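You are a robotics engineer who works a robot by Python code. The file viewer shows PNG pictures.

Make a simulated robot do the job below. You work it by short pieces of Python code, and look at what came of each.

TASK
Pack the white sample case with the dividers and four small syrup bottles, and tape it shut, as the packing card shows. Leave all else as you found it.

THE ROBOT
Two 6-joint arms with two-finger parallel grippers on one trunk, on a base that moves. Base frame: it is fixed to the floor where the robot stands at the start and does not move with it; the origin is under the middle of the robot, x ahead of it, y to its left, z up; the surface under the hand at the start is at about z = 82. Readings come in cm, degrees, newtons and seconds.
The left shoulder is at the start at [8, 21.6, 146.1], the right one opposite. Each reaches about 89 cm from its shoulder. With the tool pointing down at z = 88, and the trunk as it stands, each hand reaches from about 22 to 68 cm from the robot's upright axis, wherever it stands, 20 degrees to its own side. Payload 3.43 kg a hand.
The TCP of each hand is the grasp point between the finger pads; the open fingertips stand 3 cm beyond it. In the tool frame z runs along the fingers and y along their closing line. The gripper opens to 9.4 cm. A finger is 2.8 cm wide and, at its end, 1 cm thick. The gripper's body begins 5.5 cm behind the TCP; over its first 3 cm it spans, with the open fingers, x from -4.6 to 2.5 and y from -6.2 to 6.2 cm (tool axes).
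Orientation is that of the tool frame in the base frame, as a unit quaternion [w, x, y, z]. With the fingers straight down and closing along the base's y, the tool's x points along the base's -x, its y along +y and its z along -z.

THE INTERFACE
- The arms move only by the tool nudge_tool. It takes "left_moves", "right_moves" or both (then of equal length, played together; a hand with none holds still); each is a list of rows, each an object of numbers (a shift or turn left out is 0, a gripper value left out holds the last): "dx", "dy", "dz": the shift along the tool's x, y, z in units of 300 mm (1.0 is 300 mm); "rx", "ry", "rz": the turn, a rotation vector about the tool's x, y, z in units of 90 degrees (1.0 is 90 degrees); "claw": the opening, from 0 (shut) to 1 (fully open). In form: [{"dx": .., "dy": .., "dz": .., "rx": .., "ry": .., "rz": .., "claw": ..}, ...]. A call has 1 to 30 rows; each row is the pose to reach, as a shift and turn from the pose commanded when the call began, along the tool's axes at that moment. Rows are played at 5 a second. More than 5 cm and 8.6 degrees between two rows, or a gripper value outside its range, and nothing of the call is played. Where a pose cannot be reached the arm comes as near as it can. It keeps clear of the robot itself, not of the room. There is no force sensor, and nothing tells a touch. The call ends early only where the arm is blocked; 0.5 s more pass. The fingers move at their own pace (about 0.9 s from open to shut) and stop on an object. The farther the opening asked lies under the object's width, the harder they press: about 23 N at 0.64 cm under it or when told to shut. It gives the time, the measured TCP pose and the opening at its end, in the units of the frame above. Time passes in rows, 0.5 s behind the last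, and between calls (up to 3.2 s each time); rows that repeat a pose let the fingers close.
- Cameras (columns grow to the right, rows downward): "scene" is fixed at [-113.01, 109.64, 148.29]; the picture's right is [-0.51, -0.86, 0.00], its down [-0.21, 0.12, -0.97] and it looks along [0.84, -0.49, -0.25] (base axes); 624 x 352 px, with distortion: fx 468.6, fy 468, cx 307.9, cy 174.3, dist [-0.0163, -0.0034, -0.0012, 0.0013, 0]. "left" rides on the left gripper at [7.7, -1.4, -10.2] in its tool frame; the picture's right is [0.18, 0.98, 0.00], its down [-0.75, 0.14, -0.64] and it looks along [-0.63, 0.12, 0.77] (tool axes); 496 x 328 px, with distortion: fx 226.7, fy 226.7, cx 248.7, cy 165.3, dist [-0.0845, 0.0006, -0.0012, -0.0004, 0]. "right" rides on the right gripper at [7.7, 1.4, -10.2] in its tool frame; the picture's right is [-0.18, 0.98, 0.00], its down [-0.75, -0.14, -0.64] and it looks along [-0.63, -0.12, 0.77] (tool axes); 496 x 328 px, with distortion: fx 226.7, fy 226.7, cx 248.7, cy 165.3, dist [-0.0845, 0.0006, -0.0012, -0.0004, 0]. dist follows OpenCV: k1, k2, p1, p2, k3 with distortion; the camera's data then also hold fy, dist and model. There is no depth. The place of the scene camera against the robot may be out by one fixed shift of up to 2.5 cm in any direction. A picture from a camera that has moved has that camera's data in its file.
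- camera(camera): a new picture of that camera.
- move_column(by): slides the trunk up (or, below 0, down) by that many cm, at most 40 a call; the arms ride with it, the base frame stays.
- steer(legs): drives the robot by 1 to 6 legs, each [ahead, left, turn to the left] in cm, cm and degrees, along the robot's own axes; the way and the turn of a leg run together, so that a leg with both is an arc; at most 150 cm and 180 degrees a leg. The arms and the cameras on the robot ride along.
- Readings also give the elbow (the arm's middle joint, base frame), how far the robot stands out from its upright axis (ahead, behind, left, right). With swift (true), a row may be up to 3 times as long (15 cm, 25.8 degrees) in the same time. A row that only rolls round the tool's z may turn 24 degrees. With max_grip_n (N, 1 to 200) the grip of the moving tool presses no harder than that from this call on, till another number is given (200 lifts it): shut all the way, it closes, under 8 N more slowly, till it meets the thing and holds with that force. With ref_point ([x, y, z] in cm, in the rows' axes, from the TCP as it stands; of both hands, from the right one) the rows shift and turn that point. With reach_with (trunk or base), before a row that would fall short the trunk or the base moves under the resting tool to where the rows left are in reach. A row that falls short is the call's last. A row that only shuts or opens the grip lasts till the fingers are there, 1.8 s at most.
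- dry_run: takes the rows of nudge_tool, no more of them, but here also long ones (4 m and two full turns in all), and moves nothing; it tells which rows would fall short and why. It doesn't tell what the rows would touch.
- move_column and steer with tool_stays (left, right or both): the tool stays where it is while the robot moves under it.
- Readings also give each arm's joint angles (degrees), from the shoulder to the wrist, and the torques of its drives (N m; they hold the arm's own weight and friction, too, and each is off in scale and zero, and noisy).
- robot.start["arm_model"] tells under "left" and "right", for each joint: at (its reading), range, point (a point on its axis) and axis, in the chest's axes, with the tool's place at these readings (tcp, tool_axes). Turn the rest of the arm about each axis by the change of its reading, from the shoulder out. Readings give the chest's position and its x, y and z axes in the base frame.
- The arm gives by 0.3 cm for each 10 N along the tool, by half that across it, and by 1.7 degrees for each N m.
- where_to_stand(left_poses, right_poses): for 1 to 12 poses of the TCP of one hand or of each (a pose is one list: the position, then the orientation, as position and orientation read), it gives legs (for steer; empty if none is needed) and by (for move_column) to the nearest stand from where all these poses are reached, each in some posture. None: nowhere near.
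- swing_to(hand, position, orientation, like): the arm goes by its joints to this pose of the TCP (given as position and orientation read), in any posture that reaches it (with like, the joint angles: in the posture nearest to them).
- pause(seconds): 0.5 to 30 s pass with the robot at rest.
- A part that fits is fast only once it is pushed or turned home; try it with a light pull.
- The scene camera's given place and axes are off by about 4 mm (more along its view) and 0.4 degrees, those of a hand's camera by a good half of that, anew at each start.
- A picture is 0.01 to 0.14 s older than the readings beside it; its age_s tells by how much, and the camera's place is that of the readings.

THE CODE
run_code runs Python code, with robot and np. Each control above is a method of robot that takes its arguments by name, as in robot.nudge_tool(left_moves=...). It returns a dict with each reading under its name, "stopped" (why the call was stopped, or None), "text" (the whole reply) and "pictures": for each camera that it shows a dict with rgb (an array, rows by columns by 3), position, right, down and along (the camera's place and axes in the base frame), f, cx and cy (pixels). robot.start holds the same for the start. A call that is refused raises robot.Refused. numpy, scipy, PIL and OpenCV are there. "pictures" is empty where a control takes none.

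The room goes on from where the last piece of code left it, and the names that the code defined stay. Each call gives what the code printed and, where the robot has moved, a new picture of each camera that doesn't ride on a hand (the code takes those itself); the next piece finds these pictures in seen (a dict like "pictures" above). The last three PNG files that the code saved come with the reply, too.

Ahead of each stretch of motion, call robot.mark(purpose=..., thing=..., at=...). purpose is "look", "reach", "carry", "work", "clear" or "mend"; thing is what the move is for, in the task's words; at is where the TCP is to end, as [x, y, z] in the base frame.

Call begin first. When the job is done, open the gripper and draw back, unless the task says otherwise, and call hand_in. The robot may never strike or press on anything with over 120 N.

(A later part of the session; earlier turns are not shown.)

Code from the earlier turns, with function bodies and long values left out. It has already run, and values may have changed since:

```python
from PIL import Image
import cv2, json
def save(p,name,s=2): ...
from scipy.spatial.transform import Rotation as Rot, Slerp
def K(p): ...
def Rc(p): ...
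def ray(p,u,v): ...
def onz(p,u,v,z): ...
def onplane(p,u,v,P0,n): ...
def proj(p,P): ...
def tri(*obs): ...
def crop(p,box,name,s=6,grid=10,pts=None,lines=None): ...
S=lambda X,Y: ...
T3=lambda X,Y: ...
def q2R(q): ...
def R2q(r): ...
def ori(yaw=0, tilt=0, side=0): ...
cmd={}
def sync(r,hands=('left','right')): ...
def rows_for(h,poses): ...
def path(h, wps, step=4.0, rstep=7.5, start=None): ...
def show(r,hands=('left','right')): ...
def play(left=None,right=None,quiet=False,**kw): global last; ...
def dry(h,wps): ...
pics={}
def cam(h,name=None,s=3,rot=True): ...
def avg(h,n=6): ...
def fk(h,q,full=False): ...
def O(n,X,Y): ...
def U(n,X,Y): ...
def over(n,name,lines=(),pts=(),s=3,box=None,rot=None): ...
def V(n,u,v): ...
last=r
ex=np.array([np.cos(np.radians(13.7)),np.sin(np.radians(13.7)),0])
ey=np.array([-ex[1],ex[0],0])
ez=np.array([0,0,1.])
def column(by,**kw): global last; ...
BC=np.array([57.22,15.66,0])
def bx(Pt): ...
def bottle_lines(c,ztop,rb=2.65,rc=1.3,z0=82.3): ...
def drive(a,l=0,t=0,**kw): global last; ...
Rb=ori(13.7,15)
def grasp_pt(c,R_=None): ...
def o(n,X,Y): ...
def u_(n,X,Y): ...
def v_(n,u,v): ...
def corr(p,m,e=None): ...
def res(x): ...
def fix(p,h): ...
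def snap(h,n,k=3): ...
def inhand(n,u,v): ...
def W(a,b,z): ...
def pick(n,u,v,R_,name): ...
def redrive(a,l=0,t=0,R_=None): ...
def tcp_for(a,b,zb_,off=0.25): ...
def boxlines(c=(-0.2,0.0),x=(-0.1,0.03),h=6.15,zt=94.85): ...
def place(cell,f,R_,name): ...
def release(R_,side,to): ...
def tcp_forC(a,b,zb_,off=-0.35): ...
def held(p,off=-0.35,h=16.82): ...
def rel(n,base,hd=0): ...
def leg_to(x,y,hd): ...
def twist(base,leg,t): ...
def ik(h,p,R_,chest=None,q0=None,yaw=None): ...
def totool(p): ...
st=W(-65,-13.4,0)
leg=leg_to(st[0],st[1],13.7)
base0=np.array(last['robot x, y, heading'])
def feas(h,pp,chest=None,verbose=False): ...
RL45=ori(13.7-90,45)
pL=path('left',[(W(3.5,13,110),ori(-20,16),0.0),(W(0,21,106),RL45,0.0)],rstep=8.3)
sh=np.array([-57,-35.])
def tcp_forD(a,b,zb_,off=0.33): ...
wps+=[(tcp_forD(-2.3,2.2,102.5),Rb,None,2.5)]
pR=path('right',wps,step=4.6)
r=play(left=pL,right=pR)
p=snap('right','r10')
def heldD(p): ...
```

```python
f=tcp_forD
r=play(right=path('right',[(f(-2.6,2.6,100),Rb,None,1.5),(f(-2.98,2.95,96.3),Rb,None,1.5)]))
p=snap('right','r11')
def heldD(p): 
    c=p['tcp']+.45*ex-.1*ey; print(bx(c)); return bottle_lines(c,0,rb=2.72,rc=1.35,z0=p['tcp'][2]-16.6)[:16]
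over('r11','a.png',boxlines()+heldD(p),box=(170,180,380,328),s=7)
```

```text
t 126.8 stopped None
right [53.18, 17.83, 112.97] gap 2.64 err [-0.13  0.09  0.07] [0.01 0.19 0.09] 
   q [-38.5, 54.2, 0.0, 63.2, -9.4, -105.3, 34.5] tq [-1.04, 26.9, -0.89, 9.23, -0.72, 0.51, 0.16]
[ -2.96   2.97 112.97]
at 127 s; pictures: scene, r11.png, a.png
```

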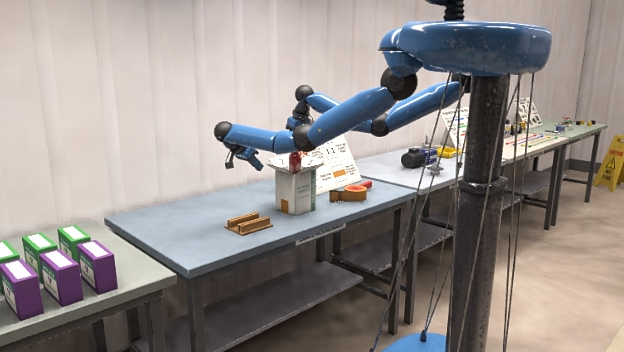

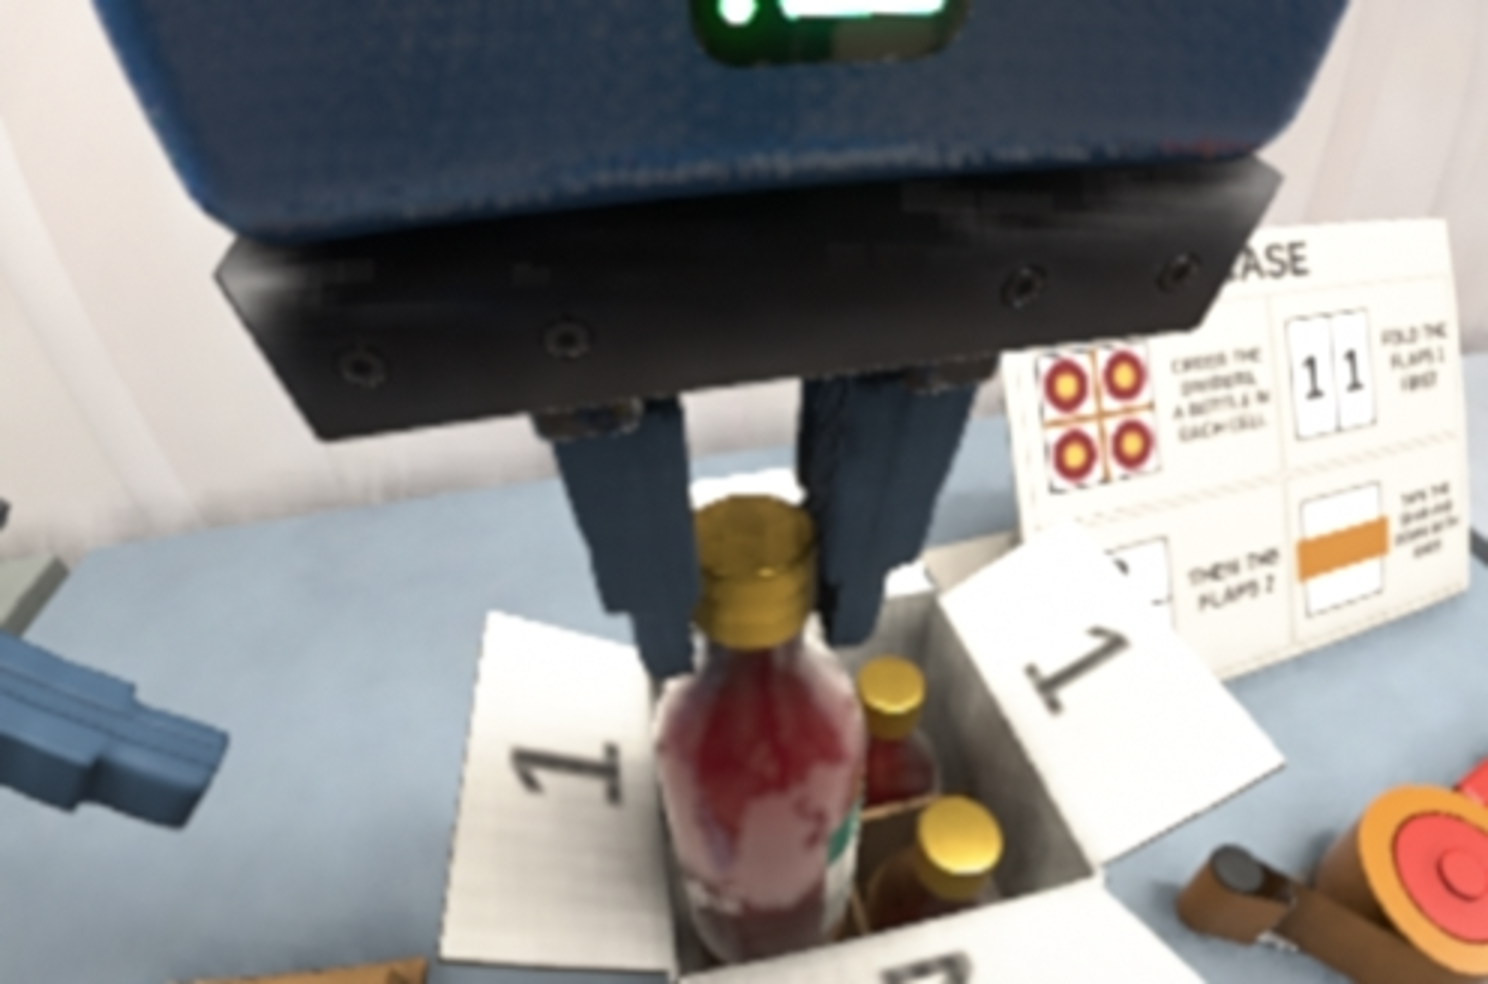

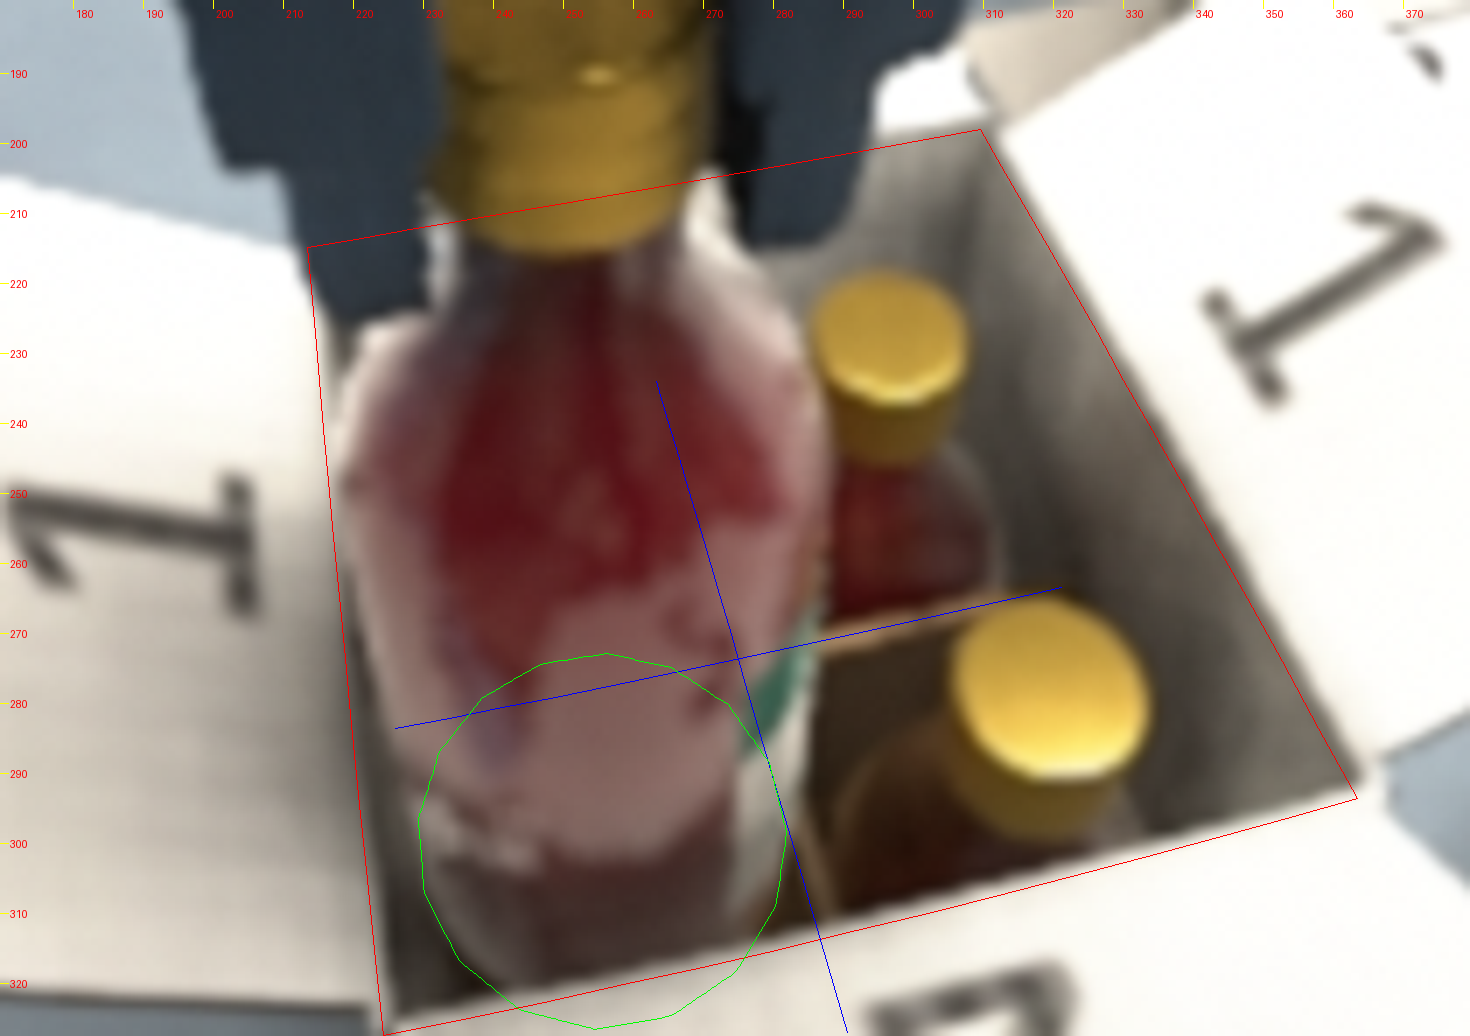

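```python
cell=(-3.26,3.0)
pp=path('right',[(f(*cell,95.6),Rb,None,1),(f(*cell,93),Rb,None,0.8),(f(*cell,84.8),Rb,None,2.2),(f(*cell,83.0),Rb,None,0.9)]); feas('right',pp)
r=play(right=pp); snap('right','r12');
```

```text
right 11 rows; max err 0.0 at 0 max dq [0.2  1.14 0.   2.64 0.08 3.14 0.51] 
  min [ -38.7    48.04    0.     50.6    -9.48 -104.43   34.75] 
  max [-38.7   53.42   0.    63.09  -9.18 -86.79  37.66]
t 129.5 stopped None
right [52.79, 17.69, 99.83] gap 2.64 err [-0.23 -0.03  0.23] [0.01 0.19 0.09] 
   q [-38.8, 47.4, 0.0, 52.4, -9.1, -88.0, 37.6] tq [-1.92, 26.12, -0.78, 9.34, -0.75, 0.71, 0.22]
at 129 s; pictures: scene, r12.png
```

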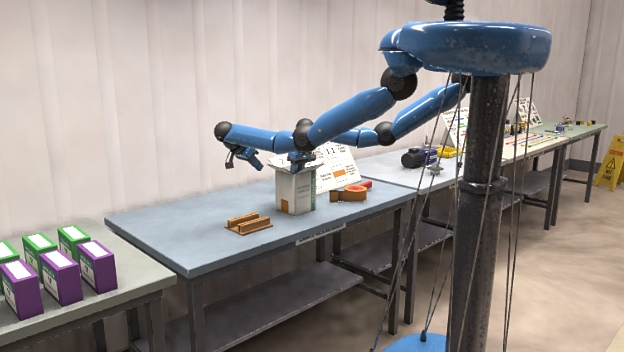

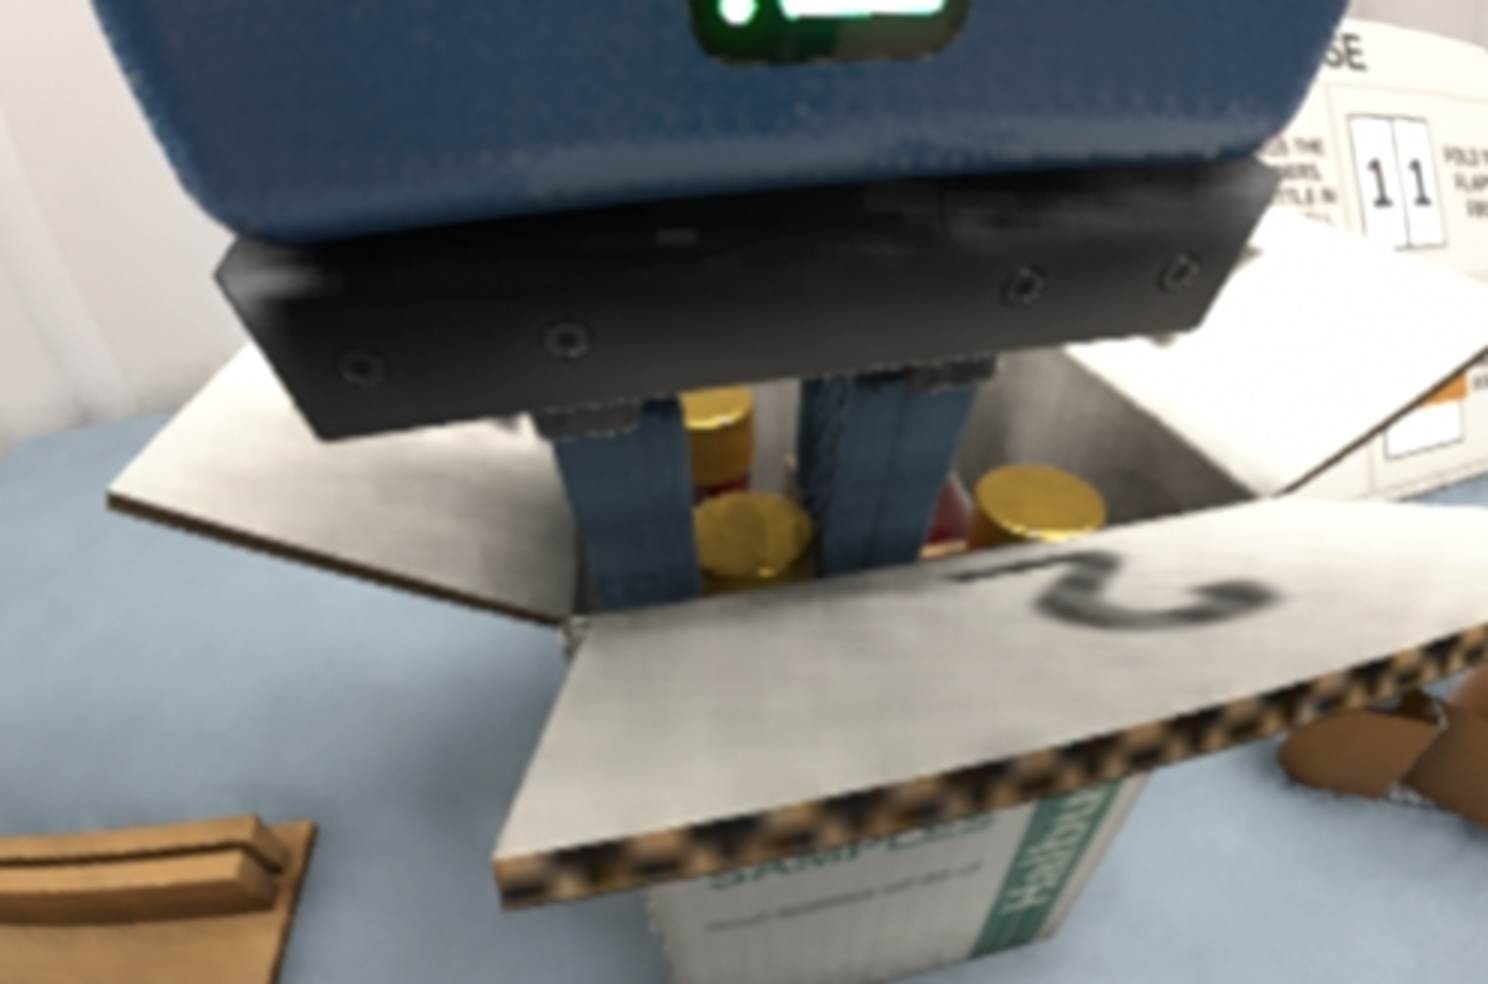

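```python
for nm,obs in dict(FR=[O('l35',908,903),V('r11',296.3,227.5),O('l28',840,804),O('l27',1065,570)],FL=[O('l35',706,812),O('l28',629,764),O('l34',737,565)],NR=[O('l34',895,760),V('r11',319.3,277.5),O('r12',1041,501)]).items():
    X_,e=tri(*obs); print(nm,bx(X_),e)
p0=cmd['right'][0]-[0,0,.2]
robot.mark(purpose='clear',thing='fourth small syrup bottle',at=(p0+[1,-2,11]).tolist())
r=play(right=[(p0,Rb,None),(p0,Rb,0.345)]+path('right',[(p0-0.1*ey+[0,0,3],Rb,0.345,1.5),(p0+[2.5,-2,11],Rb,0.345,3.5)],start=(p0,Rb)))
snap('right','r13');
```

```text
FR [ 2.86 -3.21 98.99] [0.01 0.12 0.07 0.04]
FL [ 2.78  2.99 99.21] [0.02 0.05 0.02]
NR [-3.5  -3.33 98.97] [0.13 0.06 0.08]
t 132.5 stopped None
right [55.32, 15.86, 110.3] gap 3.23 err [-0.2   0.14 -0.1 ] [-0.15 -0.18 -0.05] 
   q [-35.9, 52.2, 0.0, 62.1, -9.2, -101.9, 32.5] tq [-1.08, 23.18, -0.79, 7.37, -0.54, 0.45, 0.17]
at 133 s; pictures: scene, r13.png
```

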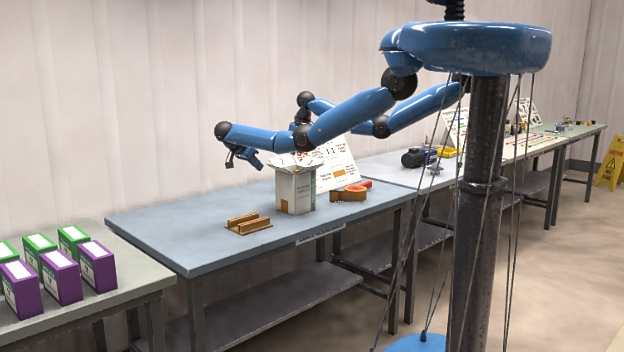

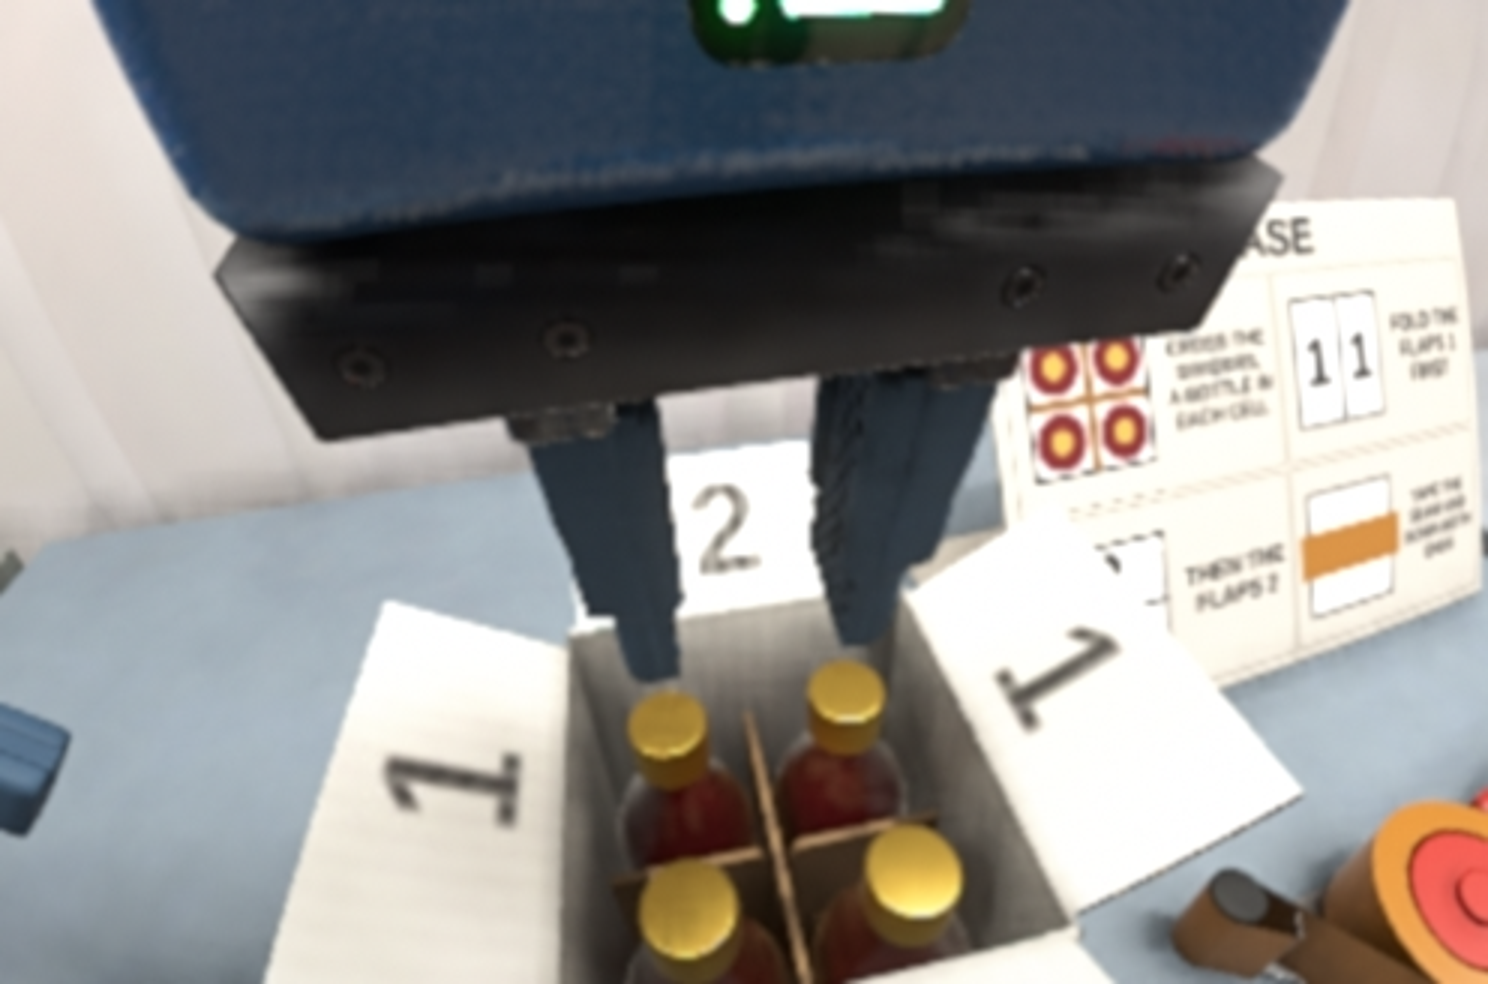

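```python
over('r0','a.png',box=(190,165,430,328),s=6)
over('l33','b.png',box=(340,260,496,328),s=9)
over('l15','c.png',box=(380,100,480,230),s=8)
```

```text
at 133 s; pictures: a.png, b.png, c.png
```

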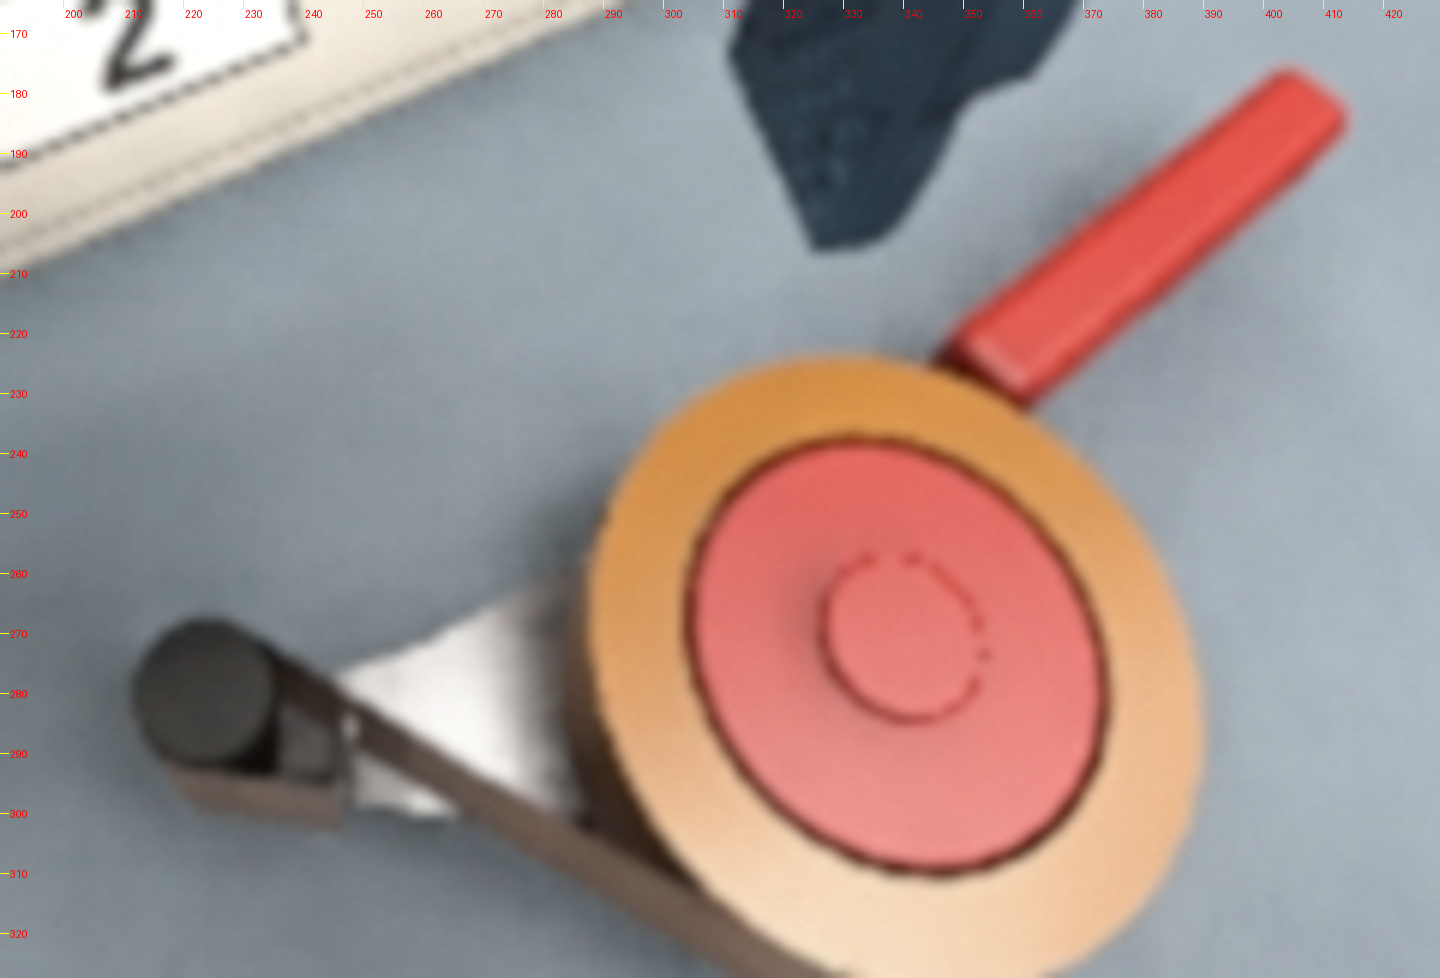

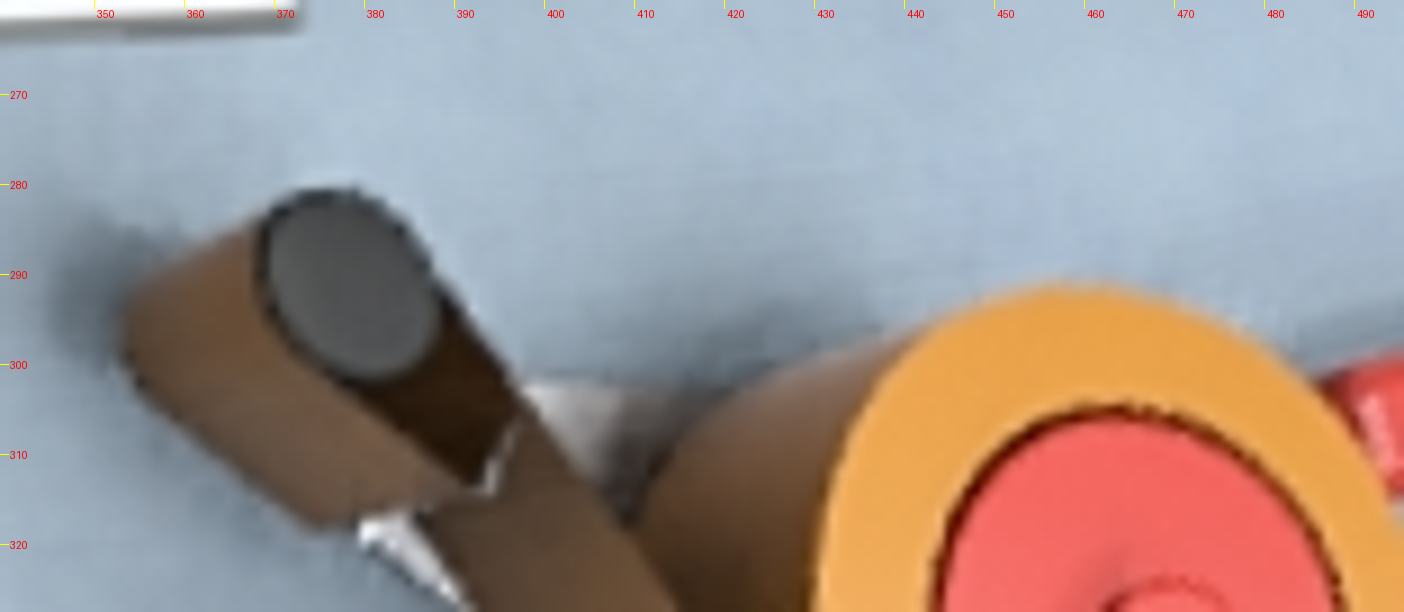

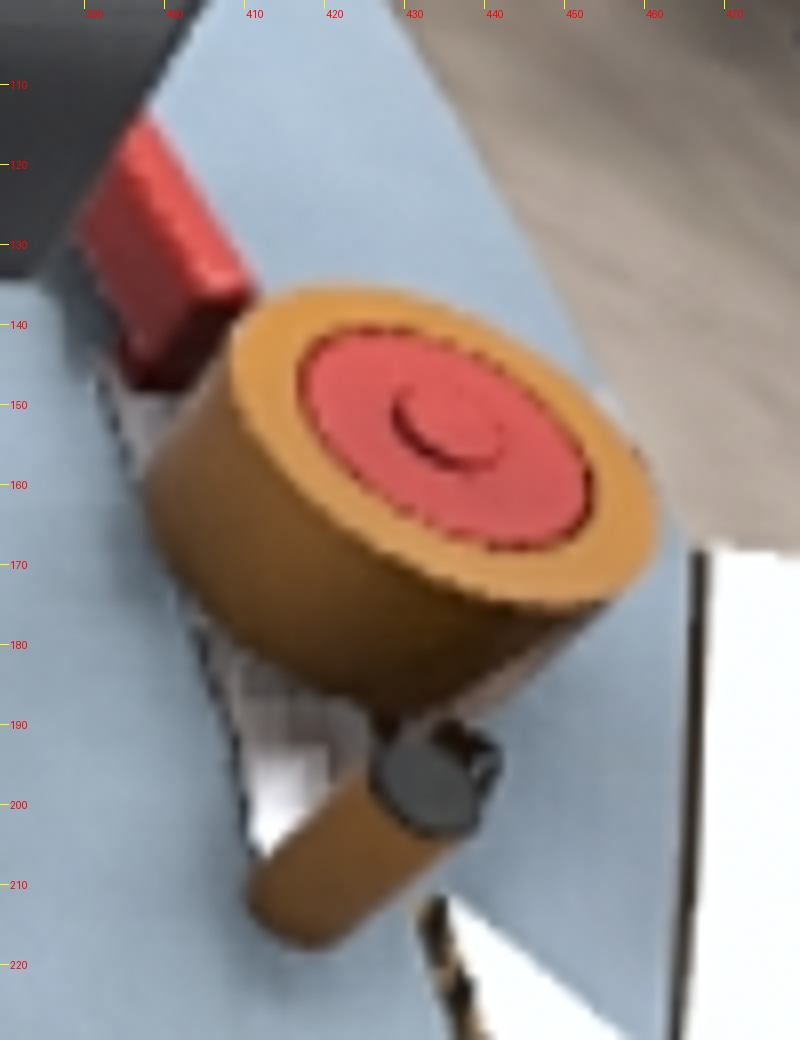

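```python
over('l34','a.png',box=(365,275,496,328),s=11)
over('r11','b.png',box=(380,245,496,328),s=11)
over('r5','c.png',box=(160,170,340,285),s=8)
```

```text
at 133 s; pictures: a.png, b.png, c.png
```

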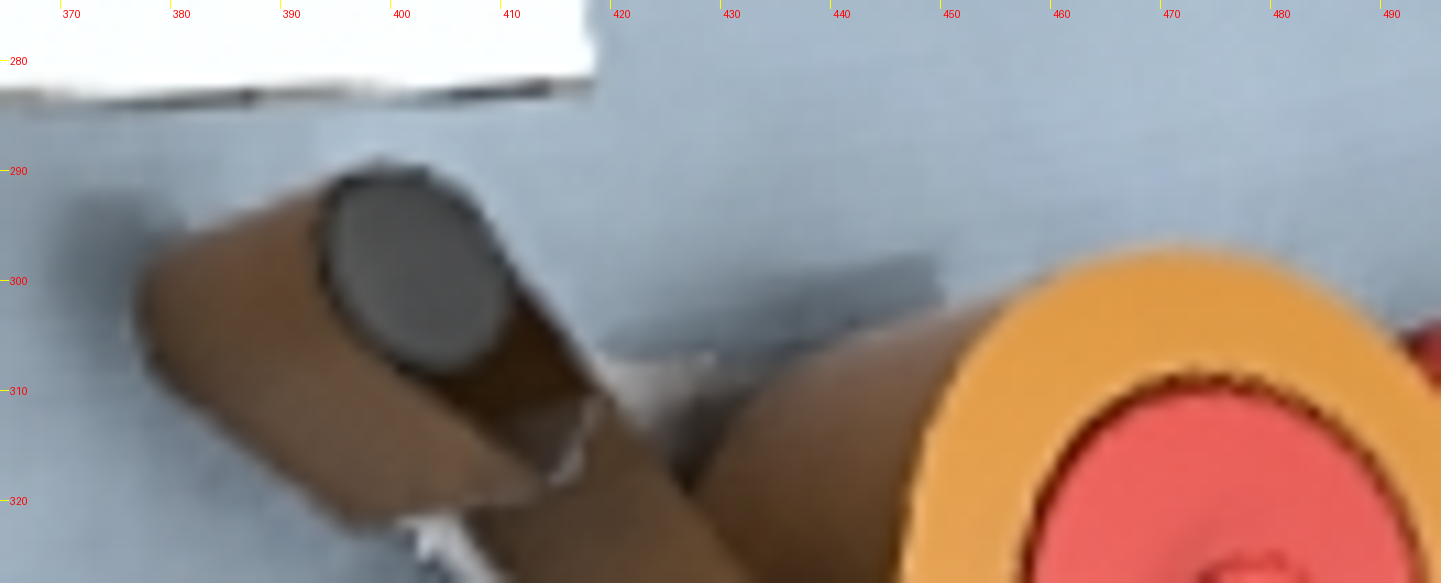

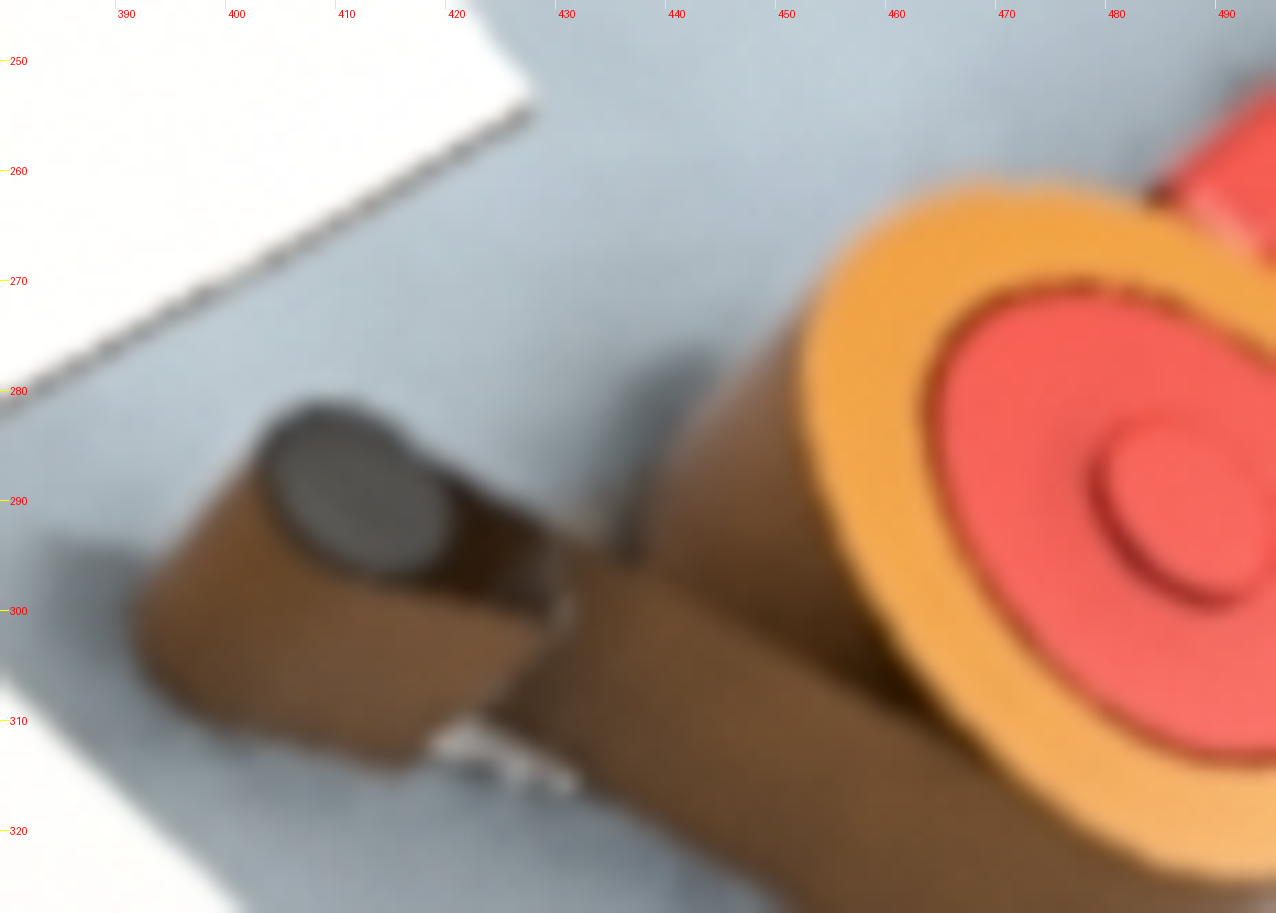

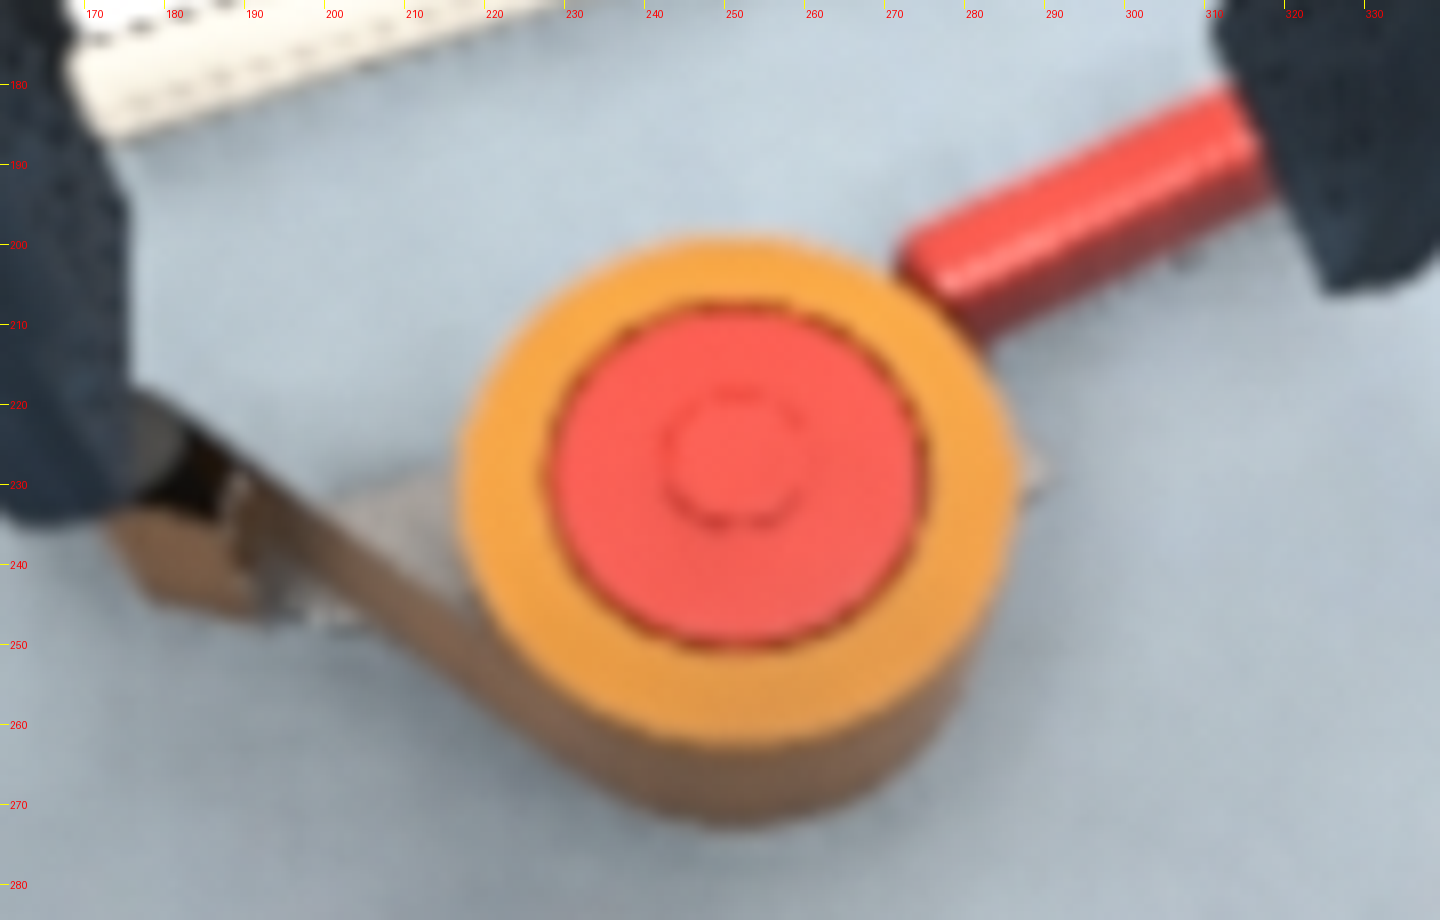

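```python
GP={}
for nm,obs in dict(
 roller=[V('r0',223,279.7),V('l33',378.3,291),V('l15',433,198),V('l34',402.3,299),V('r11',411.7,289.5),O('r4',497,951)],
 bladetip=[V('r0',246.5,294),V('l33',393.7,314),V('l34',415.5,318),V('r11',430,302),V('r5',187,235.5)],
 bladeroot=[V('r0',248,284),V('l33',397,306.5),V('l34',418.5,311),V('r11',430,295),V('r5',190,229)],
 tabbottom=[V('r0',245.5,302),V('l33',374.5,318.5),V('l34',397.5,322.5),V('r11',416,314.5),V('r5',192,247)],
 roll=[V('r0',338.5,273.5),V('r5',251.5,229),V('l15',435.3,154)],
 hroot=[V('r0',355,226),O('r4',872,843),V('r5',274.5,203),V('l15',407,135.5)],
 hend=[V('r0',408.7,180),O('r4',1069,716),O('l16',1289,639),O('r2',1283,940)],
 ).items():
    X_,e=tri(*obs); GP[nm]=bx(X_); print(nm,bx(X_),e)
def ortho(n,z,name,a0=-17,a1=3,b0=-52,b1=-15,s=40):
    A_,B_=np.meshgrid(np.linspace(a1,a0,int((a1-a0)*s)),np.linspace(b1,b0,int((b1-b0)*s)),indexing='ij')
    Pw=BC+A_[...,None]*ex+B_[...,None]*ey+z*ez; uv=proj(pics[n],Pw.reshape(-1,3)).reshape(A_.shape+(2,)).astype(np.float32)
    im=cv2.remap(pics[n]['rgb'],uv[...,0],uv[...,1],cv2.INTER_CUBIC)
    from PIL import ImageDraw
    im=Image.fromarray(im); d=ImageDraw.Draw(im)
    for a in range(a0,a1+1): d.line([(0,(a1-a)*s),(10,(a1-a)*s)],fill=(255,255,0)); d.text((12,(a1-a)*s-5),str(a),fill=(255,0,0))
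    for b in range(b0,b1+1): d.line([((b1-b)*s,0),((b1-b)*s,10)],fill=(255,255,0)); d.text(((b1-b)*s-8,12),str(b),fill=(255,0,0))
    im.save(name)
ortho('r0',GP['roller'][2],'a.png'); ortho('r4',82.4,'b.png'); ortho('r4',GP['hroot'][2],'c.png')
```

```text
roller [ -3.58 -19.66  87.43] [0.06 0.12 0.14 0.09 0.07 0.14]
bladetip [ -5.82 -21.19  87.33] [0.12 0.12 0.09 0.13 0.14]
bladeroot [ -4.98 -21.76  87.41] [0.04 0.05 0.15 0.16 0.05]
tabbottom [ -5.87 -21.04  82.91] [0.08 0.01 0.05 0.06 0.05]
roll [ -8.11 -30.85  87.2 ] [0.02 0.03 0.06]
hroot [ -4.38 -36.62  86.19] [0.12 0.06 0.12 0.08]
hend [ -2.4  -49.28  86.11] [0.05 0.07 0.07 0.04]
at 133 s; pictures: a.png, b.png, c.png
```

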